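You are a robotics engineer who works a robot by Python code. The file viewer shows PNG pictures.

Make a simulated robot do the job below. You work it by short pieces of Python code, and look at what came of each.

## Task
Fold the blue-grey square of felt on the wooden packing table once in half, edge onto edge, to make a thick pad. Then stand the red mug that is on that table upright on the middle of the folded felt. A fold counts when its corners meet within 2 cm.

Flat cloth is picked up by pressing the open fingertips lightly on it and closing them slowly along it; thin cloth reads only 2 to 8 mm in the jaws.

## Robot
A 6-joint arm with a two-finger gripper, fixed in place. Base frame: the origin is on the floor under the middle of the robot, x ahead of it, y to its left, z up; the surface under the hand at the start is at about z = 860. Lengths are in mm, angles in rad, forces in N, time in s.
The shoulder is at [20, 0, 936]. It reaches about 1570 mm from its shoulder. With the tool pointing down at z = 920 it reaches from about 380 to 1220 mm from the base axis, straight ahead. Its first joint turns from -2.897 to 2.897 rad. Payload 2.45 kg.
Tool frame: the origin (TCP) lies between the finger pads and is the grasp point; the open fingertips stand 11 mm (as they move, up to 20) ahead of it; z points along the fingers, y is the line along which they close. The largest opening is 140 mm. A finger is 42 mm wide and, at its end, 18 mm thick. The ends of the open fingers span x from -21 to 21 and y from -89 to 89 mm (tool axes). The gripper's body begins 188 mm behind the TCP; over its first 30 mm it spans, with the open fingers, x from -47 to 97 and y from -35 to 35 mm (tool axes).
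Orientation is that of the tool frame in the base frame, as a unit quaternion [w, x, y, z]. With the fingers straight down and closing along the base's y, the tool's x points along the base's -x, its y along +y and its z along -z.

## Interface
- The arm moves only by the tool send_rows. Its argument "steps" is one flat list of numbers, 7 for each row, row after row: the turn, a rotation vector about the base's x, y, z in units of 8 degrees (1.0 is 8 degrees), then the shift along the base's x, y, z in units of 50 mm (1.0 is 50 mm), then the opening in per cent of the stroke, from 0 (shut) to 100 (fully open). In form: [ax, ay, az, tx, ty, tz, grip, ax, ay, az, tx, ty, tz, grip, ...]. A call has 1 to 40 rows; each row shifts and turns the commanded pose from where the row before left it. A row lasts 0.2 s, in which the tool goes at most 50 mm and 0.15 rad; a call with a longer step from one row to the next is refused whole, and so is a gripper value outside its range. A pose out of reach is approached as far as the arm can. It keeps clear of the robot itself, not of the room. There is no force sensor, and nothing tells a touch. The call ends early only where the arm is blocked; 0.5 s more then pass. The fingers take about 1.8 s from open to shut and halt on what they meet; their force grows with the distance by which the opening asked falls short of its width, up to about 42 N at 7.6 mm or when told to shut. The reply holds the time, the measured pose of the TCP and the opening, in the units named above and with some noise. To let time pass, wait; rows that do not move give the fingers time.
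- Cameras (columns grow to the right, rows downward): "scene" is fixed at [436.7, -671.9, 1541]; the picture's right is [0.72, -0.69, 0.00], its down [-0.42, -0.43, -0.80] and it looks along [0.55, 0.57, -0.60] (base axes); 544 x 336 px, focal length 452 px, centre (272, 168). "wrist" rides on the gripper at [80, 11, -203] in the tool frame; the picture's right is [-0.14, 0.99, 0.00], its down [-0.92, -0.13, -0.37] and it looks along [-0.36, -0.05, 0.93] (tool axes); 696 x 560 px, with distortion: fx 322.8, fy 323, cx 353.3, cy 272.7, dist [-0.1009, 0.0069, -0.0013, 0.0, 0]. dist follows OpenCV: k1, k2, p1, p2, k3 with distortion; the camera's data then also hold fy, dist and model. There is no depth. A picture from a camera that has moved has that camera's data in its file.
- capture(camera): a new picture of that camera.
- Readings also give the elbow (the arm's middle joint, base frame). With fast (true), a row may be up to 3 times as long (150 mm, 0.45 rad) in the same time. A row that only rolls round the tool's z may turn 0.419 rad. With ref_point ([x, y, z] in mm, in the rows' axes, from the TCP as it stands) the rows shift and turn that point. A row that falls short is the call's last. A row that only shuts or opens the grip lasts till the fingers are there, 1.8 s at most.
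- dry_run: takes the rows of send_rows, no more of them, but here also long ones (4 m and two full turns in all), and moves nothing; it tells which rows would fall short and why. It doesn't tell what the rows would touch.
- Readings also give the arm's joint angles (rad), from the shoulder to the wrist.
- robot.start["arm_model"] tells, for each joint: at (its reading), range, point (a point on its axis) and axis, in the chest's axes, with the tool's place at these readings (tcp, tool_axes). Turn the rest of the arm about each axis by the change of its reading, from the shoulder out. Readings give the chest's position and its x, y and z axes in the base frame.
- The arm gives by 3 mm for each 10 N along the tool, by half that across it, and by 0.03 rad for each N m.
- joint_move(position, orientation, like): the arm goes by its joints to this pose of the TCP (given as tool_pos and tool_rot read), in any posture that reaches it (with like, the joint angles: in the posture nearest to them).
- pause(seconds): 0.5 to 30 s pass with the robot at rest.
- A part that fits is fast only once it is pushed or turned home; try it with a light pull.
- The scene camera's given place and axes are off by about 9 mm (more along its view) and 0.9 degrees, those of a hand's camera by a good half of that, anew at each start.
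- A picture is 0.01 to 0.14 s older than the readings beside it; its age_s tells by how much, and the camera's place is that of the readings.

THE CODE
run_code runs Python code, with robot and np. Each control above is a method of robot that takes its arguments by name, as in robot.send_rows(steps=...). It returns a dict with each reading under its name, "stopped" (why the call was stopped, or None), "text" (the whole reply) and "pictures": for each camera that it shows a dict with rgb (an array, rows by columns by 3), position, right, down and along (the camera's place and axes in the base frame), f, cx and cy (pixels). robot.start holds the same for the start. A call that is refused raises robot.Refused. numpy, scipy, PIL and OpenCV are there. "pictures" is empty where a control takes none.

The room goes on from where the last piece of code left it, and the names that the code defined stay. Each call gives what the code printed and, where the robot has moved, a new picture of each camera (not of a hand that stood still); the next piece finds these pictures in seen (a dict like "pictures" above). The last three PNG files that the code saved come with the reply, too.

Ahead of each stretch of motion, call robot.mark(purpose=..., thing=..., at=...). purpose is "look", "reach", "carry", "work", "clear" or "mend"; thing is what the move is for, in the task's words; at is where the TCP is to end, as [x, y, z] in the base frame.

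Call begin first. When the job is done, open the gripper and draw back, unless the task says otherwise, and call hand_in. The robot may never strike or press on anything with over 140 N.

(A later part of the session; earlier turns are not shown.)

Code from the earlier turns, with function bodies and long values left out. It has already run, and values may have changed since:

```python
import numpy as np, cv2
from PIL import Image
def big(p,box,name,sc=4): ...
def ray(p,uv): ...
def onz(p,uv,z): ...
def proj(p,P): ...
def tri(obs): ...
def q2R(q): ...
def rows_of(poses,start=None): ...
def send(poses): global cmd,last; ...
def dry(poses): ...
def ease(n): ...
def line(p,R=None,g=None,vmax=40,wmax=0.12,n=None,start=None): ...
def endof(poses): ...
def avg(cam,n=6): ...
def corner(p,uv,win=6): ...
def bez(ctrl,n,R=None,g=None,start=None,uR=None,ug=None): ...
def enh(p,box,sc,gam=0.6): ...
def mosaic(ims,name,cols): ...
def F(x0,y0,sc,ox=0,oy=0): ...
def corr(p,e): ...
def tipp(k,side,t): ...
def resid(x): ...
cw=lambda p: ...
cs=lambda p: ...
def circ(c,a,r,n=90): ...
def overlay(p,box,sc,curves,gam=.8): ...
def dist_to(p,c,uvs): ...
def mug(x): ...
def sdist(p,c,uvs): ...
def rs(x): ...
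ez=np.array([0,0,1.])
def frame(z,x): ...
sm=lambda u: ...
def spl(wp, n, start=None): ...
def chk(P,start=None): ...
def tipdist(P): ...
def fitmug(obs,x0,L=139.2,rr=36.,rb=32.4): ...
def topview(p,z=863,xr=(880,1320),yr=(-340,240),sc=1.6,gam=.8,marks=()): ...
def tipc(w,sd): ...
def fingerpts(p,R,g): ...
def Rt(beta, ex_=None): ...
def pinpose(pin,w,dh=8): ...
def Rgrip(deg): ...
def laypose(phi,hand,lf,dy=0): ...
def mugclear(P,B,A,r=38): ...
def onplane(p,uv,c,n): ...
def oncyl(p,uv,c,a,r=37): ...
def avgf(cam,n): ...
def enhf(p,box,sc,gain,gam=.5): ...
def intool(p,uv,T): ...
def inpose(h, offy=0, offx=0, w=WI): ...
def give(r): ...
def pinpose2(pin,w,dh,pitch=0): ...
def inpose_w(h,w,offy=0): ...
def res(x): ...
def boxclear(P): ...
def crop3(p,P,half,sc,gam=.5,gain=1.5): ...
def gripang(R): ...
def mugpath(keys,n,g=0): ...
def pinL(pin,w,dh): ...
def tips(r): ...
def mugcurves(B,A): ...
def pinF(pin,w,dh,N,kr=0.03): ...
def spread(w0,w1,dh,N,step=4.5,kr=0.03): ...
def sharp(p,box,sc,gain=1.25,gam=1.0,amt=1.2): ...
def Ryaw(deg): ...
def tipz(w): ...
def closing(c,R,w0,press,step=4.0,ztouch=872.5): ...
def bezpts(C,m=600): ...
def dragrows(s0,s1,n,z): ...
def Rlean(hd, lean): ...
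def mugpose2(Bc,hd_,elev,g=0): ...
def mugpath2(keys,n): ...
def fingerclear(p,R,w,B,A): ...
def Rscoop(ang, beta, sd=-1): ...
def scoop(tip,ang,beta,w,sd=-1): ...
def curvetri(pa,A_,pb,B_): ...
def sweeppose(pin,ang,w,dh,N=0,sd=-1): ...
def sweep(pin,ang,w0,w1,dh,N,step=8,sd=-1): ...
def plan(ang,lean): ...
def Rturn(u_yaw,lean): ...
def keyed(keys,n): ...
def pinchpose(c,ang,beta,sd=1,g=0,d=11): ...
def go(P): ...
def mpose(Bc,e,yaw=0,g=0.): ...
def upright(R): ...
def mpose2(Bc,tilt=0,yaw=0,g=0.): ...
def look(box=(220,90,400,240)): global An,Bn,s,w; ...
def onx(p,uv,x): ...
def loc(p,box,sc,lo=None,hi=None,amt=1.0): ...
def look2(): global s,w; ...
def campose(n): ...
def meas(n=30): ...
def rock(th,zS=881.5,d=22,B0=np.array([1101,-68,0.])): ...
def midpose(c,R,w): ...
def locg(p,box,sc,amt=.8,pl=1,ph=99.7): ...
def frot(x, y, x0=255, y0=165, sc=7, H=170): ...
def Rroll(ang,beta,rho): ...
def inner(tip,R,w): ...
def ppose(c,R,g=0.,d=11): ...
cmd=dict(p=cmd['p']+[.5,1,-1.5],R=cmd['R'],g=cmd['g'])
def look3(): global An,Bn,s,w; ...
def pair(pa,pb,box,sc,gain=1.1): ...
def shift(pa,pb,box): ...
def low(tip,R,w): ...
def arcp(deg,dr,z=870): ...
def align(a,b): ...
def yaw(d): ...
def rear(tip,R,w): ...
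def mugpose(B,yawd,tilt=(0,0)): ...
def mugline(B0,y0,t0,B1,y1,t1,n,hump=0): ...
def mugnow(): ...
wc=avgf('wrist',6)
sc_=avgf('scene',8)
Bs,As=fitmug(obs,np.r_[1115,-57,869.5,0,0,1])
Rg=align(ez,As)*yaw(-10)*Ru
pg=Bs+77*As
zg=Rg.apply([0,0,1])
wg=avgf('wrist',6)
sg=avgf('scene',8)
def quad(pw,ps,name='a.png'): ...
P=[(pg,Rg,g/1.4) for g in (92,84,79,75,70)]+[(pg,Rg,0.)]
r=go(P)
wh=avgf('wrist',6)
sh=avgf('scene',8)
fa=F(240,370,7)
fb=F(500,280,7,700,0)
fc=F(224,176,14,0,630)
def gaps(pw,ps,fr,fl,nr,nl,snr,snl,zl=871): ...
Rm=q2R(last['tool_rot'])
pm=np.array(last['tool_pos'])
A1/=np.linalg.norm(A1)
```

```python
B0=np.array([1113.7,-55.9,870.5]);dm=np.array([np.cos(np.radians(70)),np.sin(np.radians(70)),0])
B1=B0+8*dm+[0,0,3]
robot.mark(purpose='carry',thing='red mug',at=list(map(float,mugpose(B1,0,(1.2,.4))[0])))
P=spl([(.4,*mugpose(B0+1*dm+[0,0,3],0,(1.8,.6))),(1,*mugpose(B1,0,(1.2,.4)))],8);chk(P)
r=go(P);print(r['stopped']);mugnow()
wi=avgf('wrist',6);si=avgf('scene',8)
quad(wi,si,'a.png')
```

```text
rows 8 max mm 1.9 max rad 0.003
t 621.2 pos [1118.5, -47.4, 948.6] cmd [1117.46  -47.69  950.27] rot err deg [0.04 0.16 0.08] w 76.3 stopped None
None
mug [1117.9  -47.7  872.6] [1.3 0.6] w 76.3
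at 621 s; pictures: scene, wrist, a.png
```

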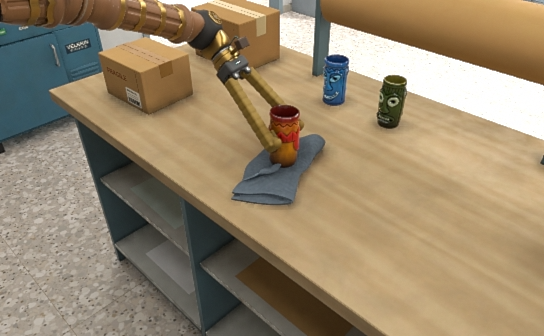

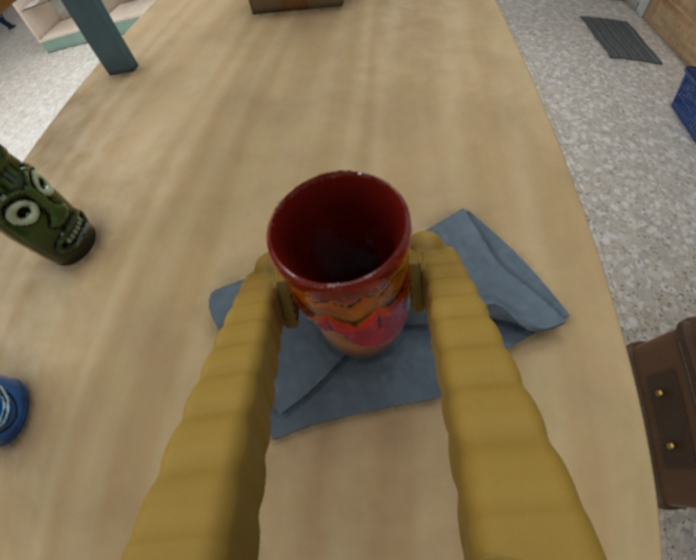

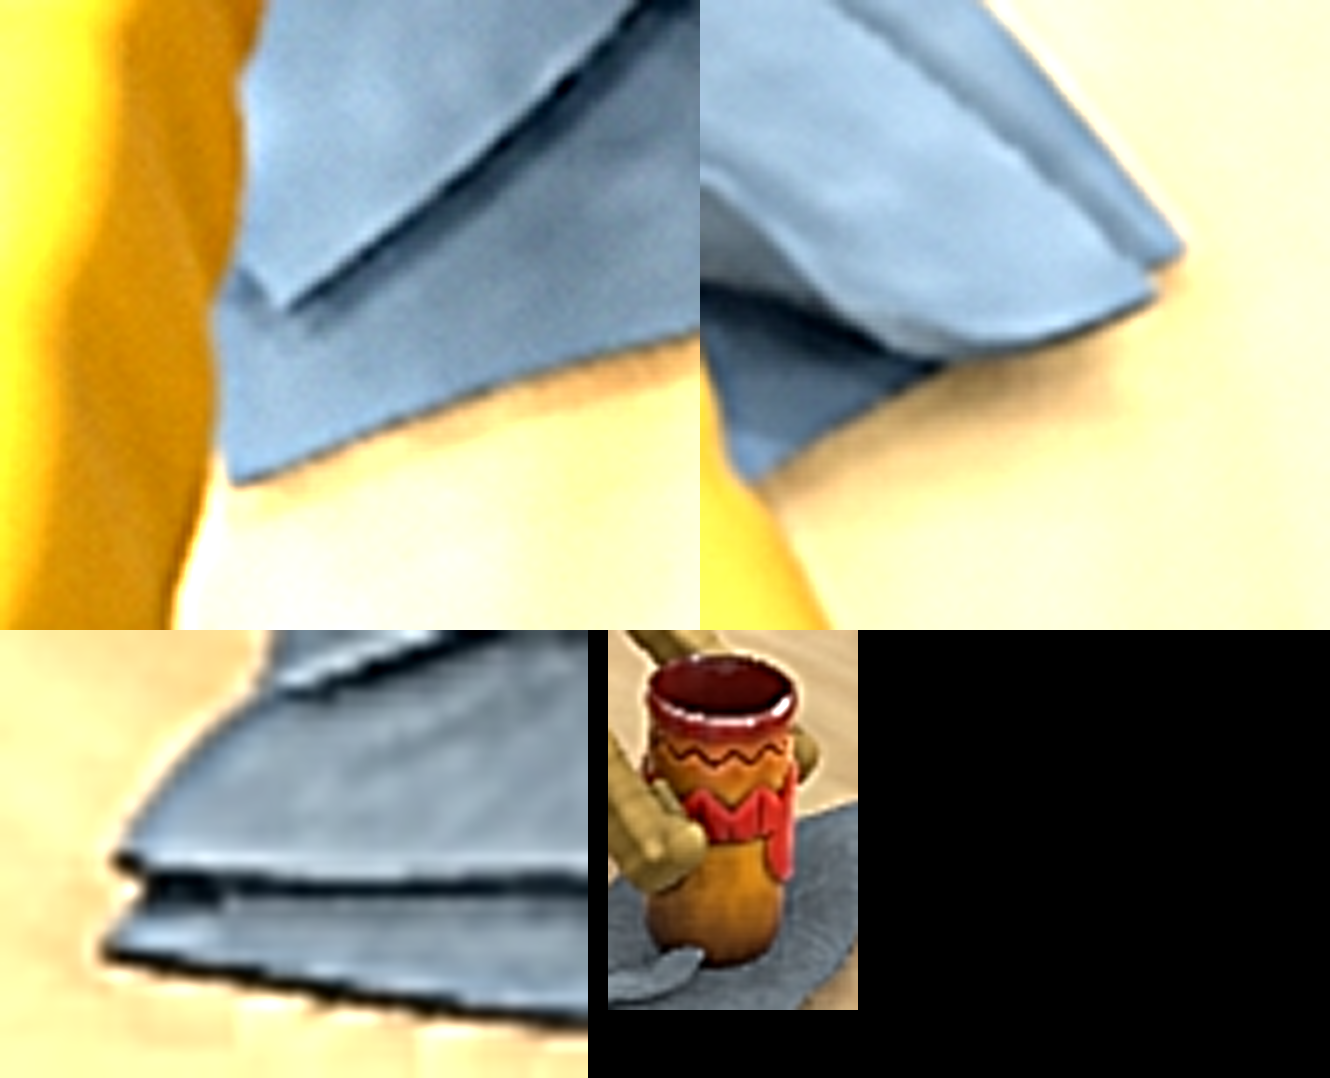

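```python
gaps(wi,si,(235,488),(285,313),(1186,250),(1161,293),(101,952),(109,860))
ims=[topview(cw(p),z=866,xr=(900,1290),yr=(-190,90),sc=2.3) for p in (wh,wi)]
im=Image.new('RGB',(sum(i.width for i in ims),ims[0].height))
x=0
for i in ims: im.paste(i,(x,0));x+=i.width
im.save('a.png')
pair(sh,si,(225,100,335,210),6).save('c.png')
```

```text
FR [1181.3   54.7  864.5] FL [1176.3   35.7  871. ] [ 5.  19.  -6.5] 20.7
NR [932.7 -56.8 864.2] NL [942.5 -48.  873. ] [9.9 8.8 8.8] 15.8
at 621 s; pictures: a.png, c.png
```

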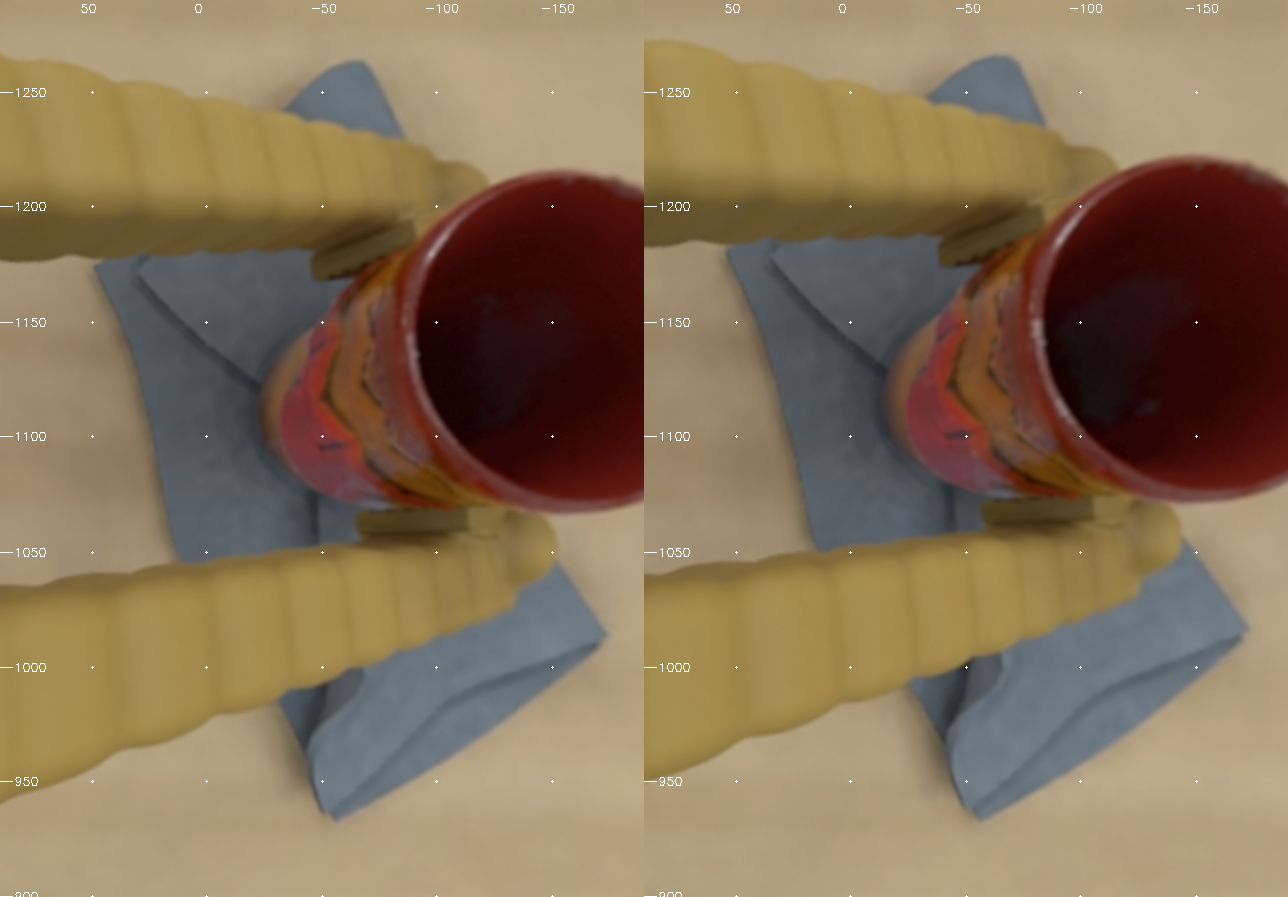

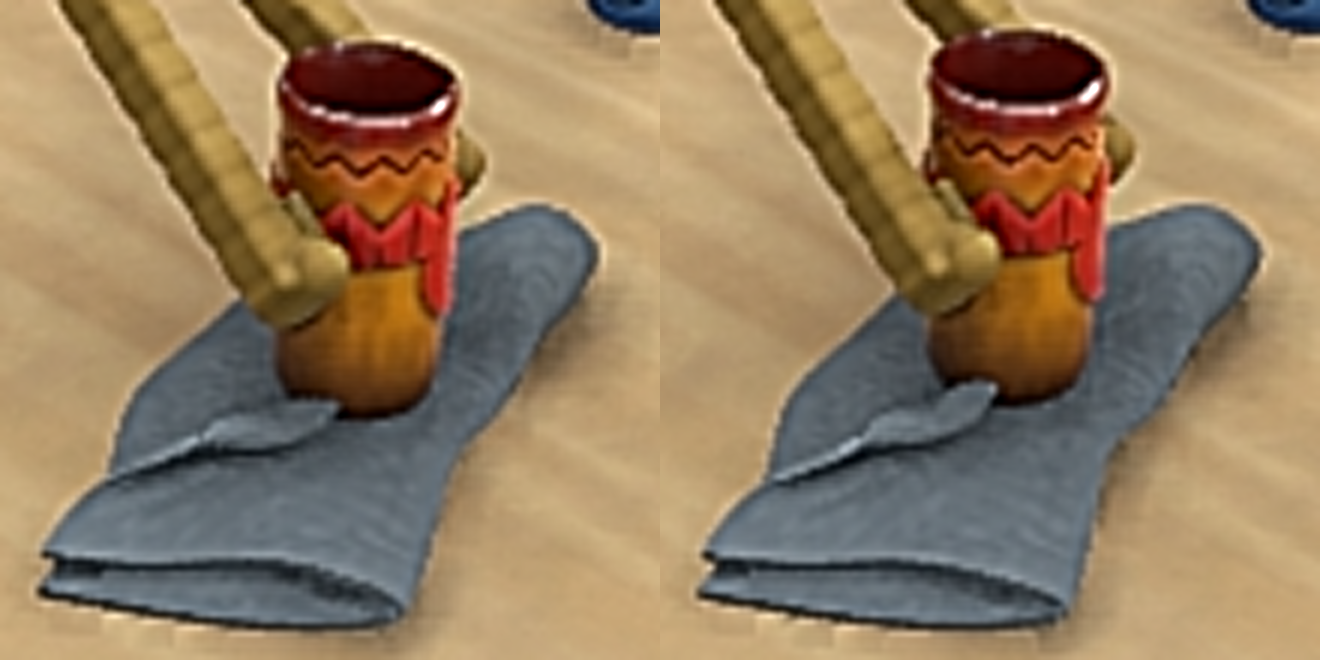

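```python
B2=B1+[0,0,7]
P=spl([(1,*mugpose(B2,0,(1.2,.4)))],4)
r=go(P);print(r['stopped']);mugnow()
wj=avgf('wrist',6);sj=avgf('scene',8)
quad(wj,sj,'a.png')
pair(si,sj,(225,100,335,210),6).save('c.png')
```

```text
t 622.3 pos [1117.6, -45.9, 956.6] cmd [1117.46  -47.69  957.27] rot err deg [0.16 0.06 0.03] w 76.3 stopped None
None
mug [1117.2  -46.   880.6] [1.2 0.4] w 76.3
at 622 s; pictures: scene, wrist, a.png, c.png
```

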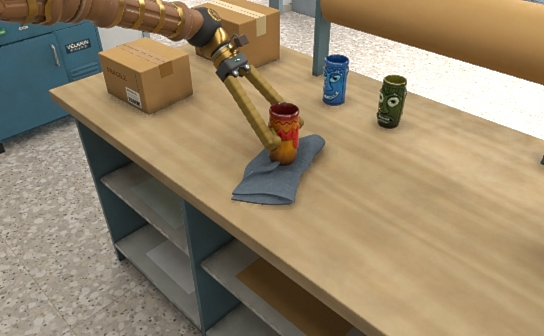

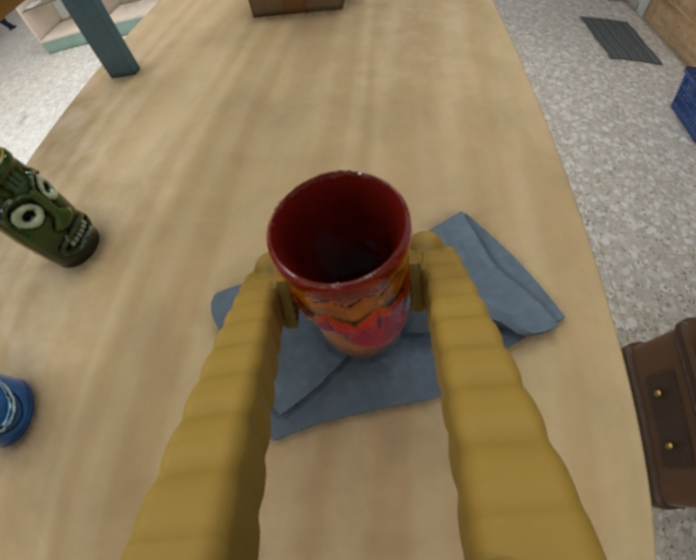

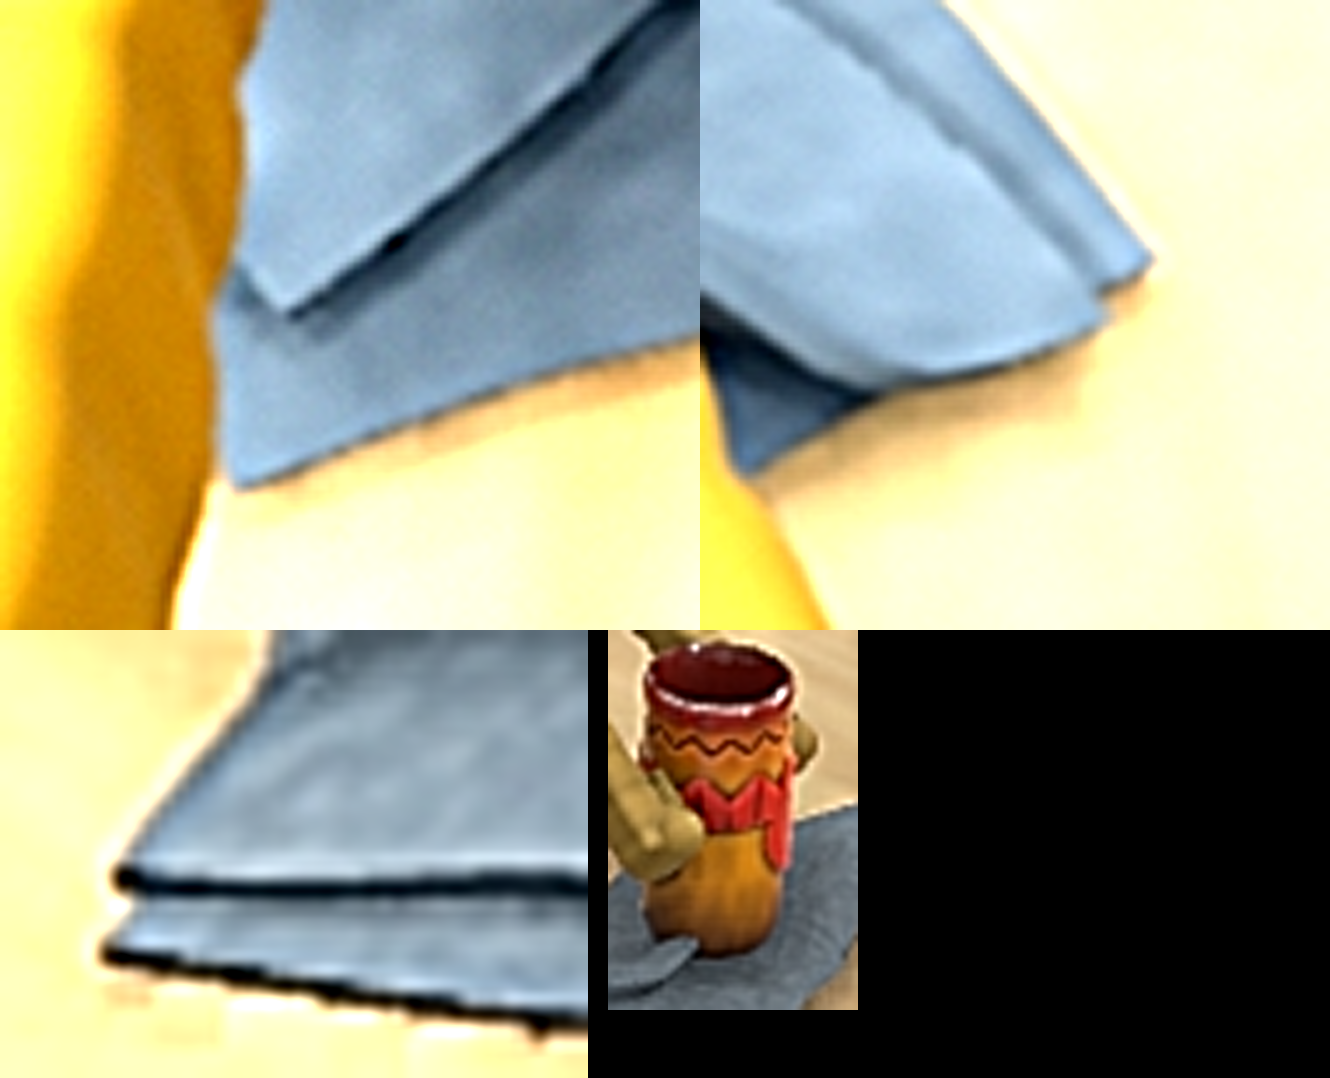

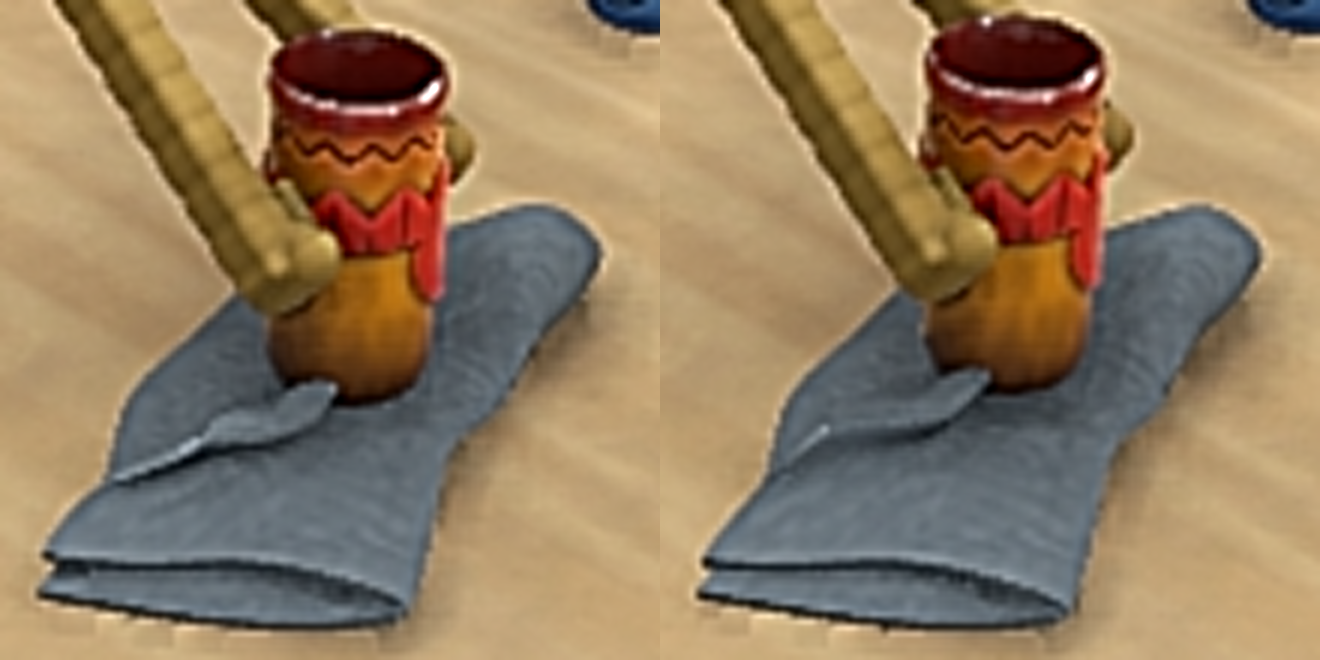

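```python
gaps(wj,sj,(238,491),(288,321),(1155,261),(1108,317),(101,952),(112,879))
```

```text
FR [1181.7   56.1  864.5] FL [1176.6   37.2  871. ] [ 5.2 18.9 -6.5] 20.7
NR [932.3 -56.9 864.5] NL [942.6 -47.9 868.8] [10.4  9.   4.2] 14.3
at 622 s; pictures: none, as the robot has not moved
```

```python
df=np.array([np.cos(np.radians(115)),np.sin(np.radians(115)),0])
B3=B2+11*df+[0,0,4]
robot.mark(purpose='carry',thing='red mug',at=list(map(float,mugpose(B3,0,(1.2,.4))[0])))
P=spl([(.4,*mugpose(B2+2*df+[0,0,4],0,(1.2,.4))),(1,*mugpose(B3,0,(1.2,.4)))],7)
r=go(P);print(r['stopped']);mugnow()
wk=avgf('wrist',6);sk=avgf('scene',8)
quad(wk,sk,'a.png')
pair(sj,sk,(225,100,335,210),6).save('c.png')
```

```text
t 624.0 pos [1114.2, -36.4, 957.9] cmd [1112.81  -37.72  961.27] rot err deg [0.16 0.06 0.03] w 76.3 stopped None
None
mug [1113.8  -36.5  881.9] [1.2 0.4] w 76.3
at 624 s; pictures: scene, wrist, a.png, c.png
```

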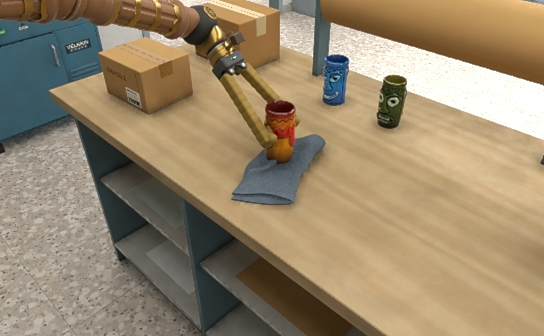

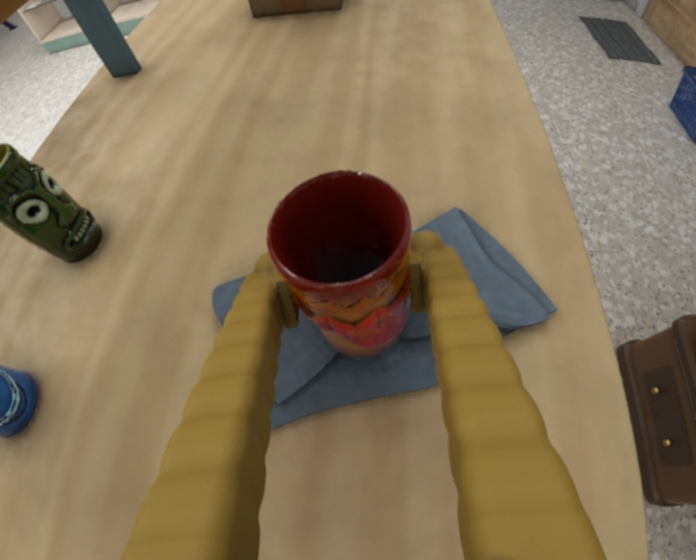

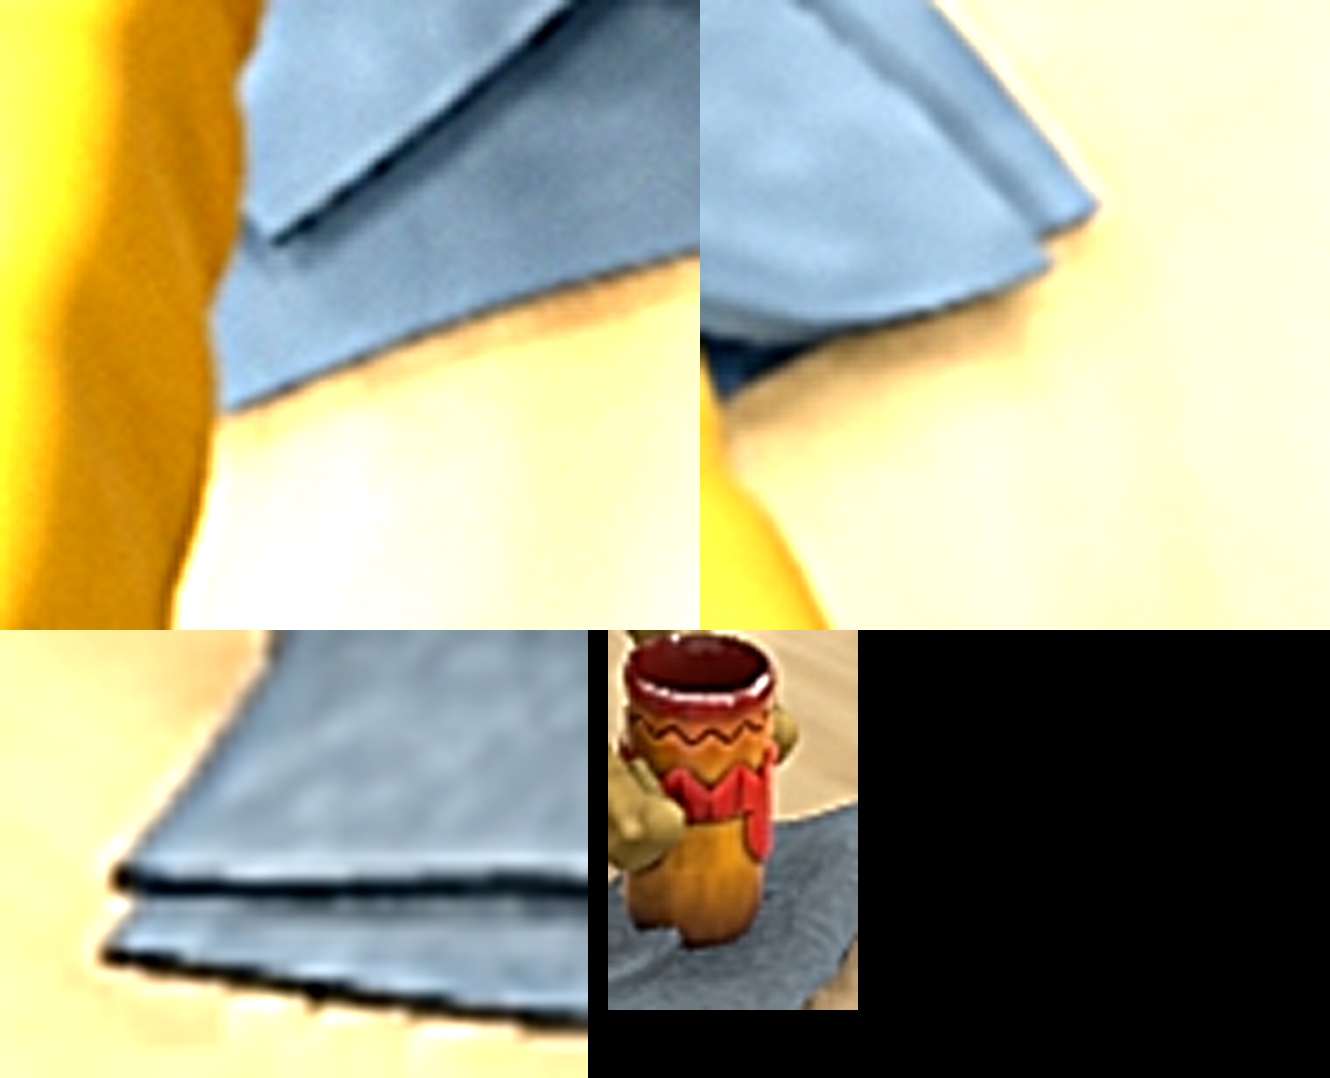

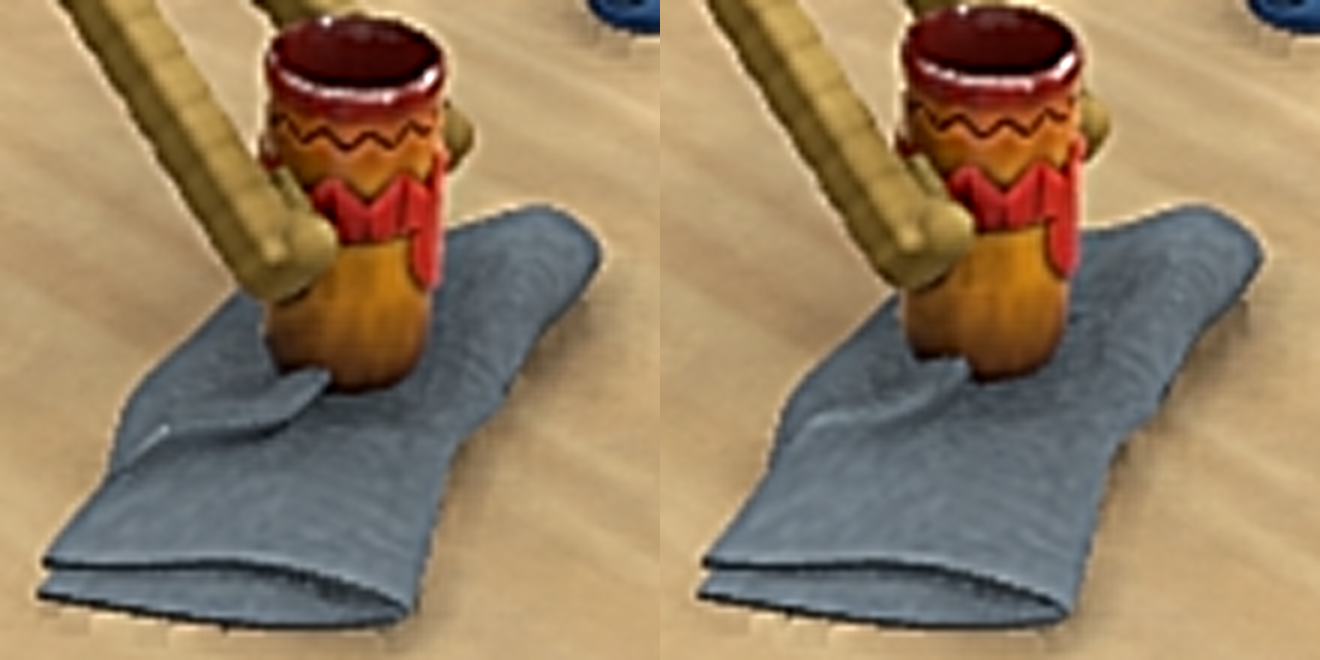

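```python
gaps(wk,sk,(219,416),(272,245),(1100,206),(1053,262),(101,952),(111,877))
ims=[topview(cw(p),z=866,xr=(900,1290),yr=(-190,90),sc=2.3) for p in (wj,wk)]
im=Image.new('RGB',(sum(i.width for i in ims),ims[0].height))
x=0
for i in ims: im.paste(i,(x,0));x+=i.width
im.save('a.png')
loc(wk,(250,310,470,440),6).save('b.png')
loc(sk,(222,120,332,212),11).save('c.png')
```

```text
FR [1182.    56.1  864.5] FL [1176.4   36.6  871. ] [ 5.5 19.4 -6.5] 21.2
NR [932.2 -57.3 864.8] NL [942.6 -48.  869.2] [10.5  9.4  4.3] 14.7
at 624 s; pictures: a.png, b.png, c.png
```

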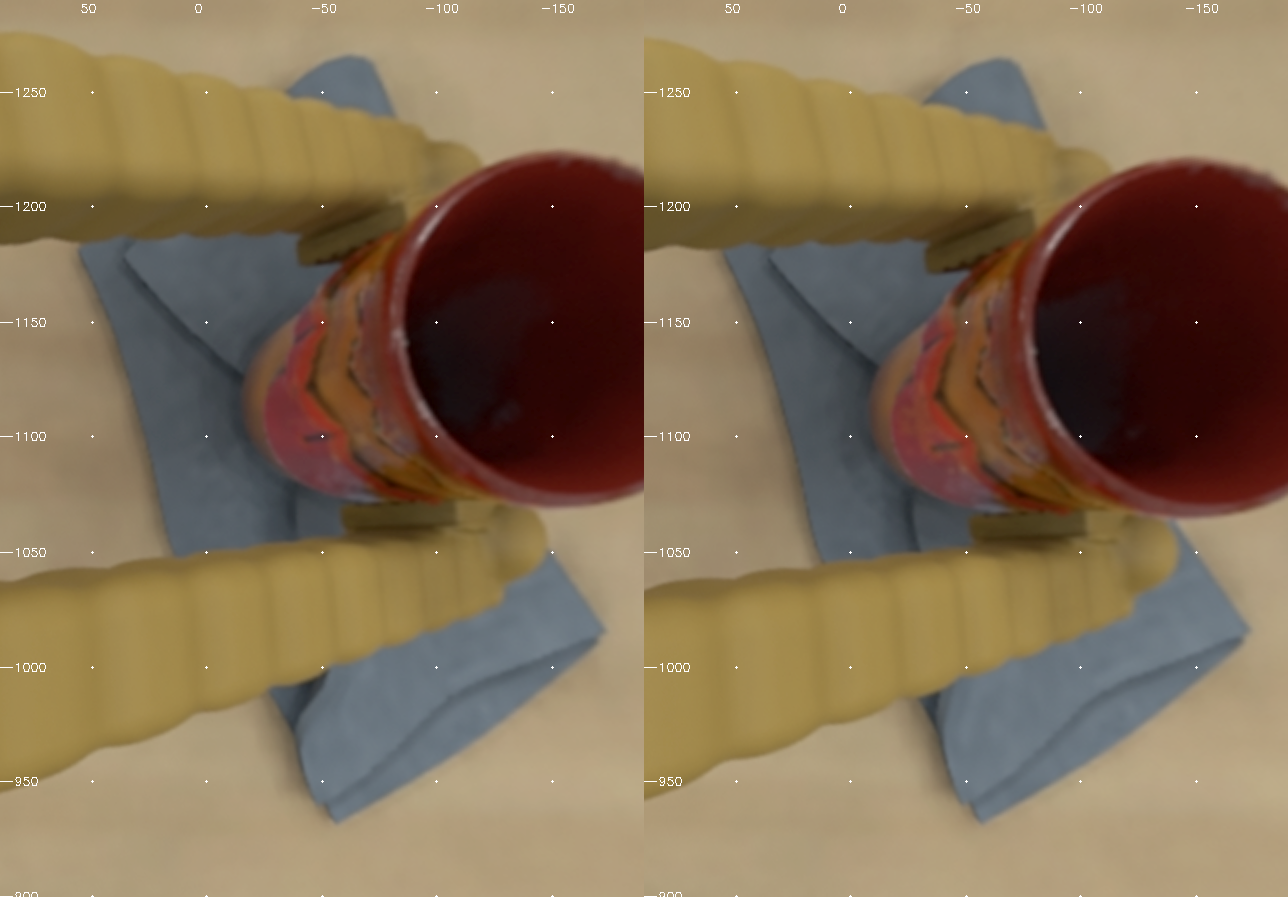

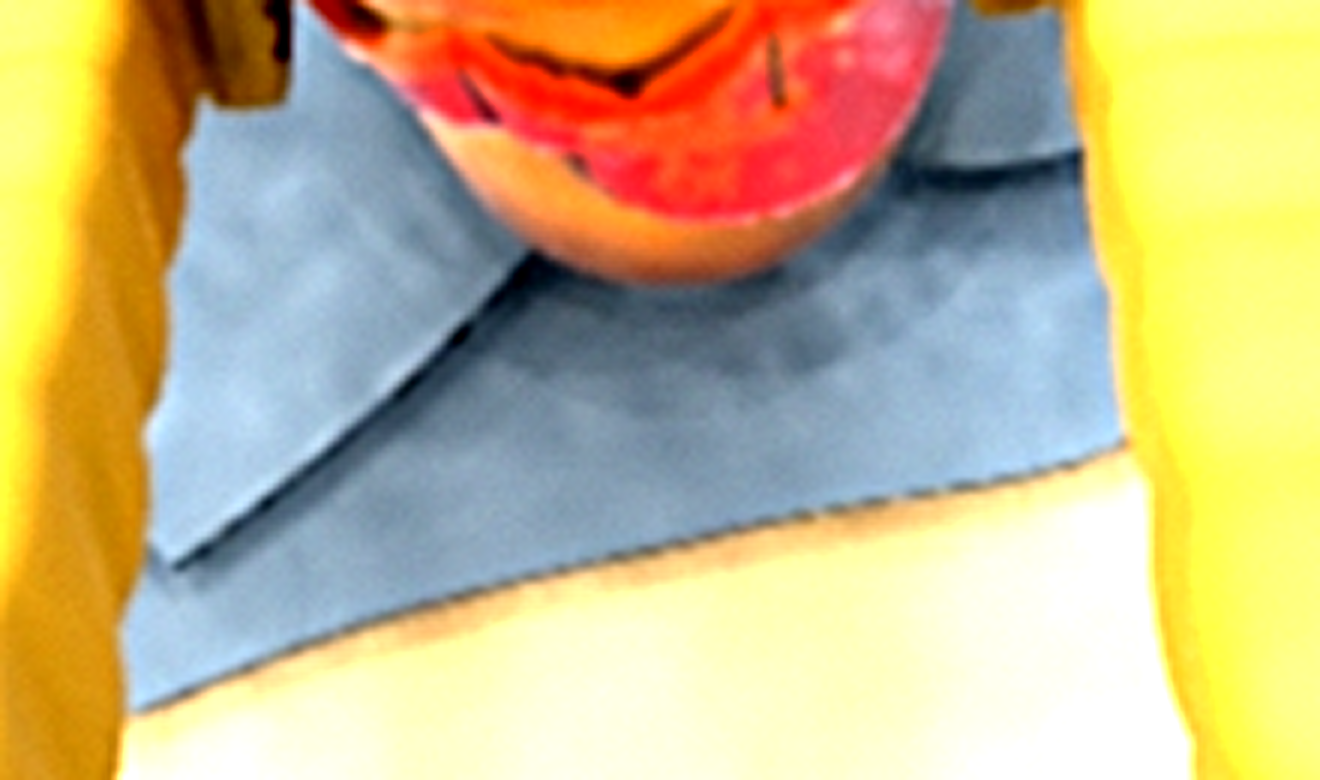

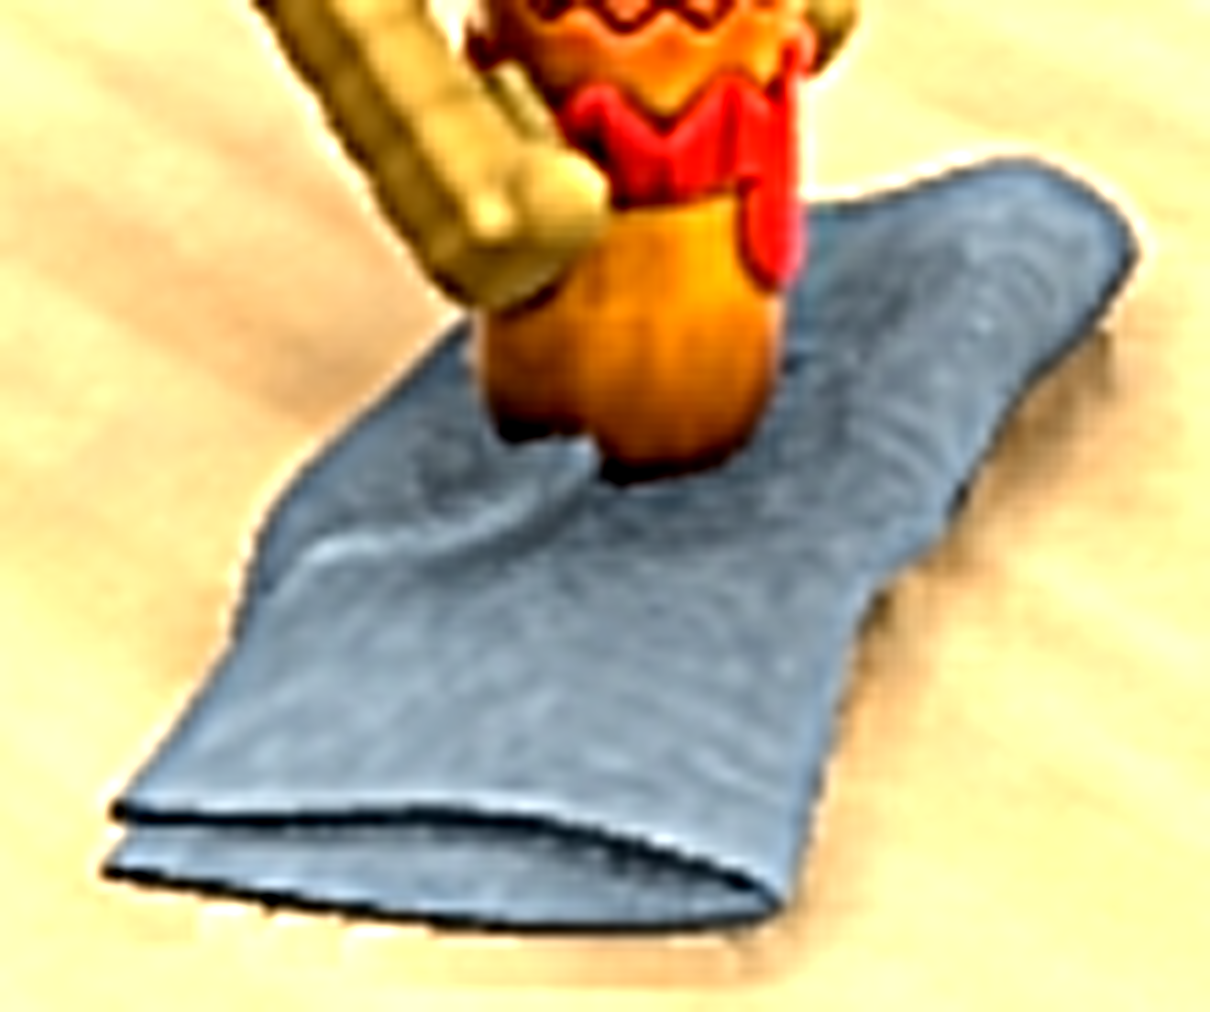

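```python
dm=np.array([np.cos(np.radians(55)),np.sin(np.radians(55)),0])
B4=B3+10*dm
robot.mark(purpose='work',thing='top layer of the felt',at=list(map(float,mugpose(B4,0,(1.2,.4))[0])))
P=spl([(1,*mugpose(B4,0,(1.2,.4)))],5)
r=go(P);print(r['stopped']);mugnow()
wl=avgf('wrist',6);sl=avgf('scene',8)
quad(wl,sl,'a.png')
pair(sk,sl,(225,100,335,210),6).save('c.png')
```

```text
t 625.5 pos [1118.7, -28.6, 960.5] cmd [1118.55  -29.53  961.27] rot err deg [0.16 0.06 0.03] w 76.3 stopped None
None
mug [1118.3  -28.7  884.5] [1.2 0.4] w 76.3
at 625 s; pictures: scene, wrist, a.png, c.png
```

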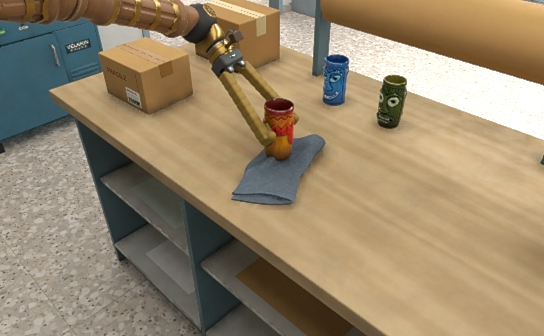

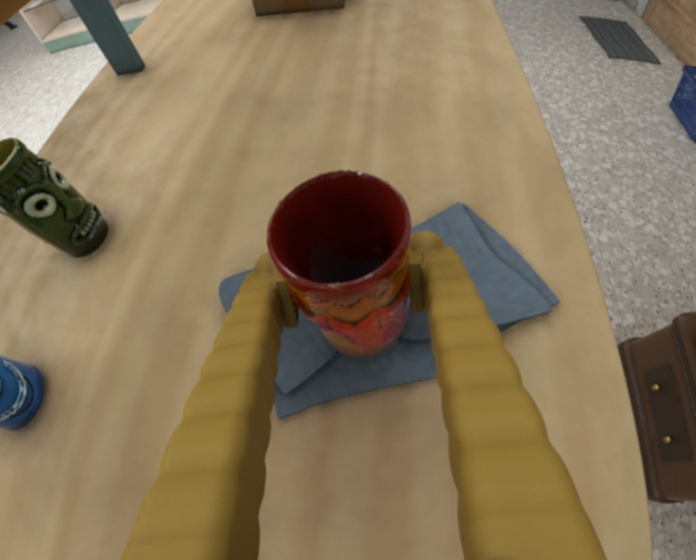

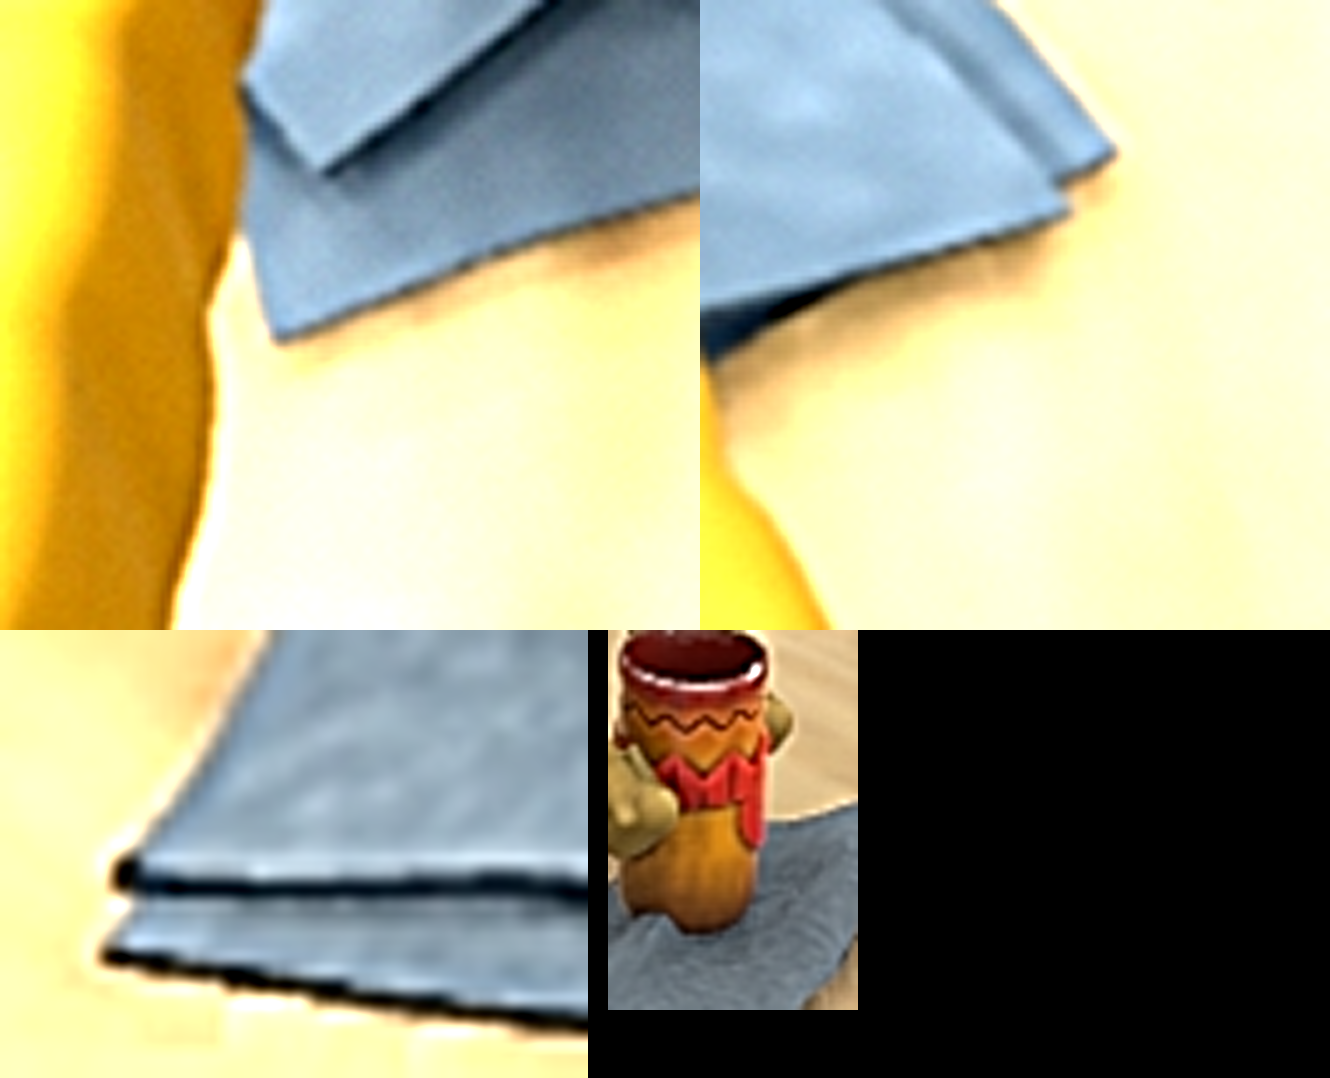

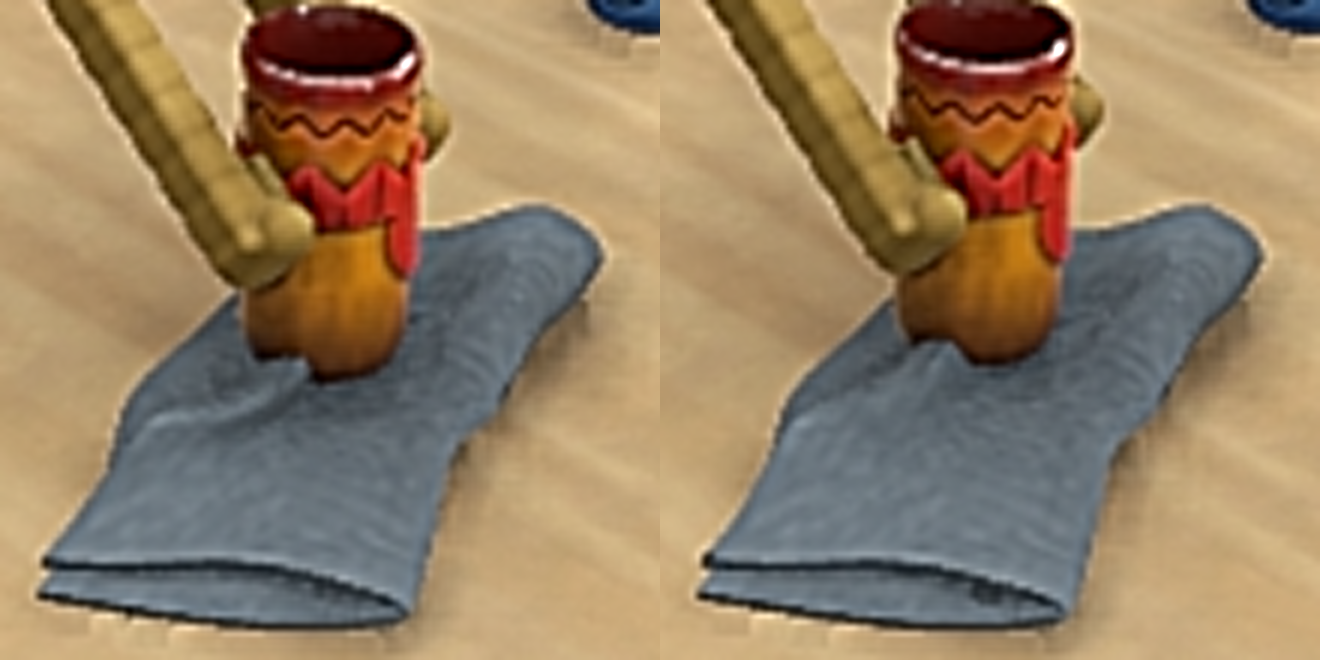

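```python
gaps(wl,sl,(279,345),(326,178),(1119,153),(1073,212),(101,952),(111,877))
ims=[topview(cw(p),z=866,xr=(900,1290),yr=(-190,90),sc=2.3) for p in (wk,wl)]
im=Image.new('RGB',(sum(i.width for i in ims),ims[0].height))
x=0
for i in ims: im.paste(i,(x,0));x+=i.width
im.save('a.png')
loc(wl,(250,310,470,440),6).save('b.png')
loc(sl,(222,120,332,212),11).save('c.png')
```

```text
FR [1182.4   57.1  864.5] FL [1177.5   38.   871. ] [ 4.9 19.1 -6.5] 20.8
NR [933.  -56.5 863.8] NL [943.6 -46.6 867.8] [10.6  9.9  4. ] 15.0
at 625 s; pictures: a.png, b.png, c.png
```

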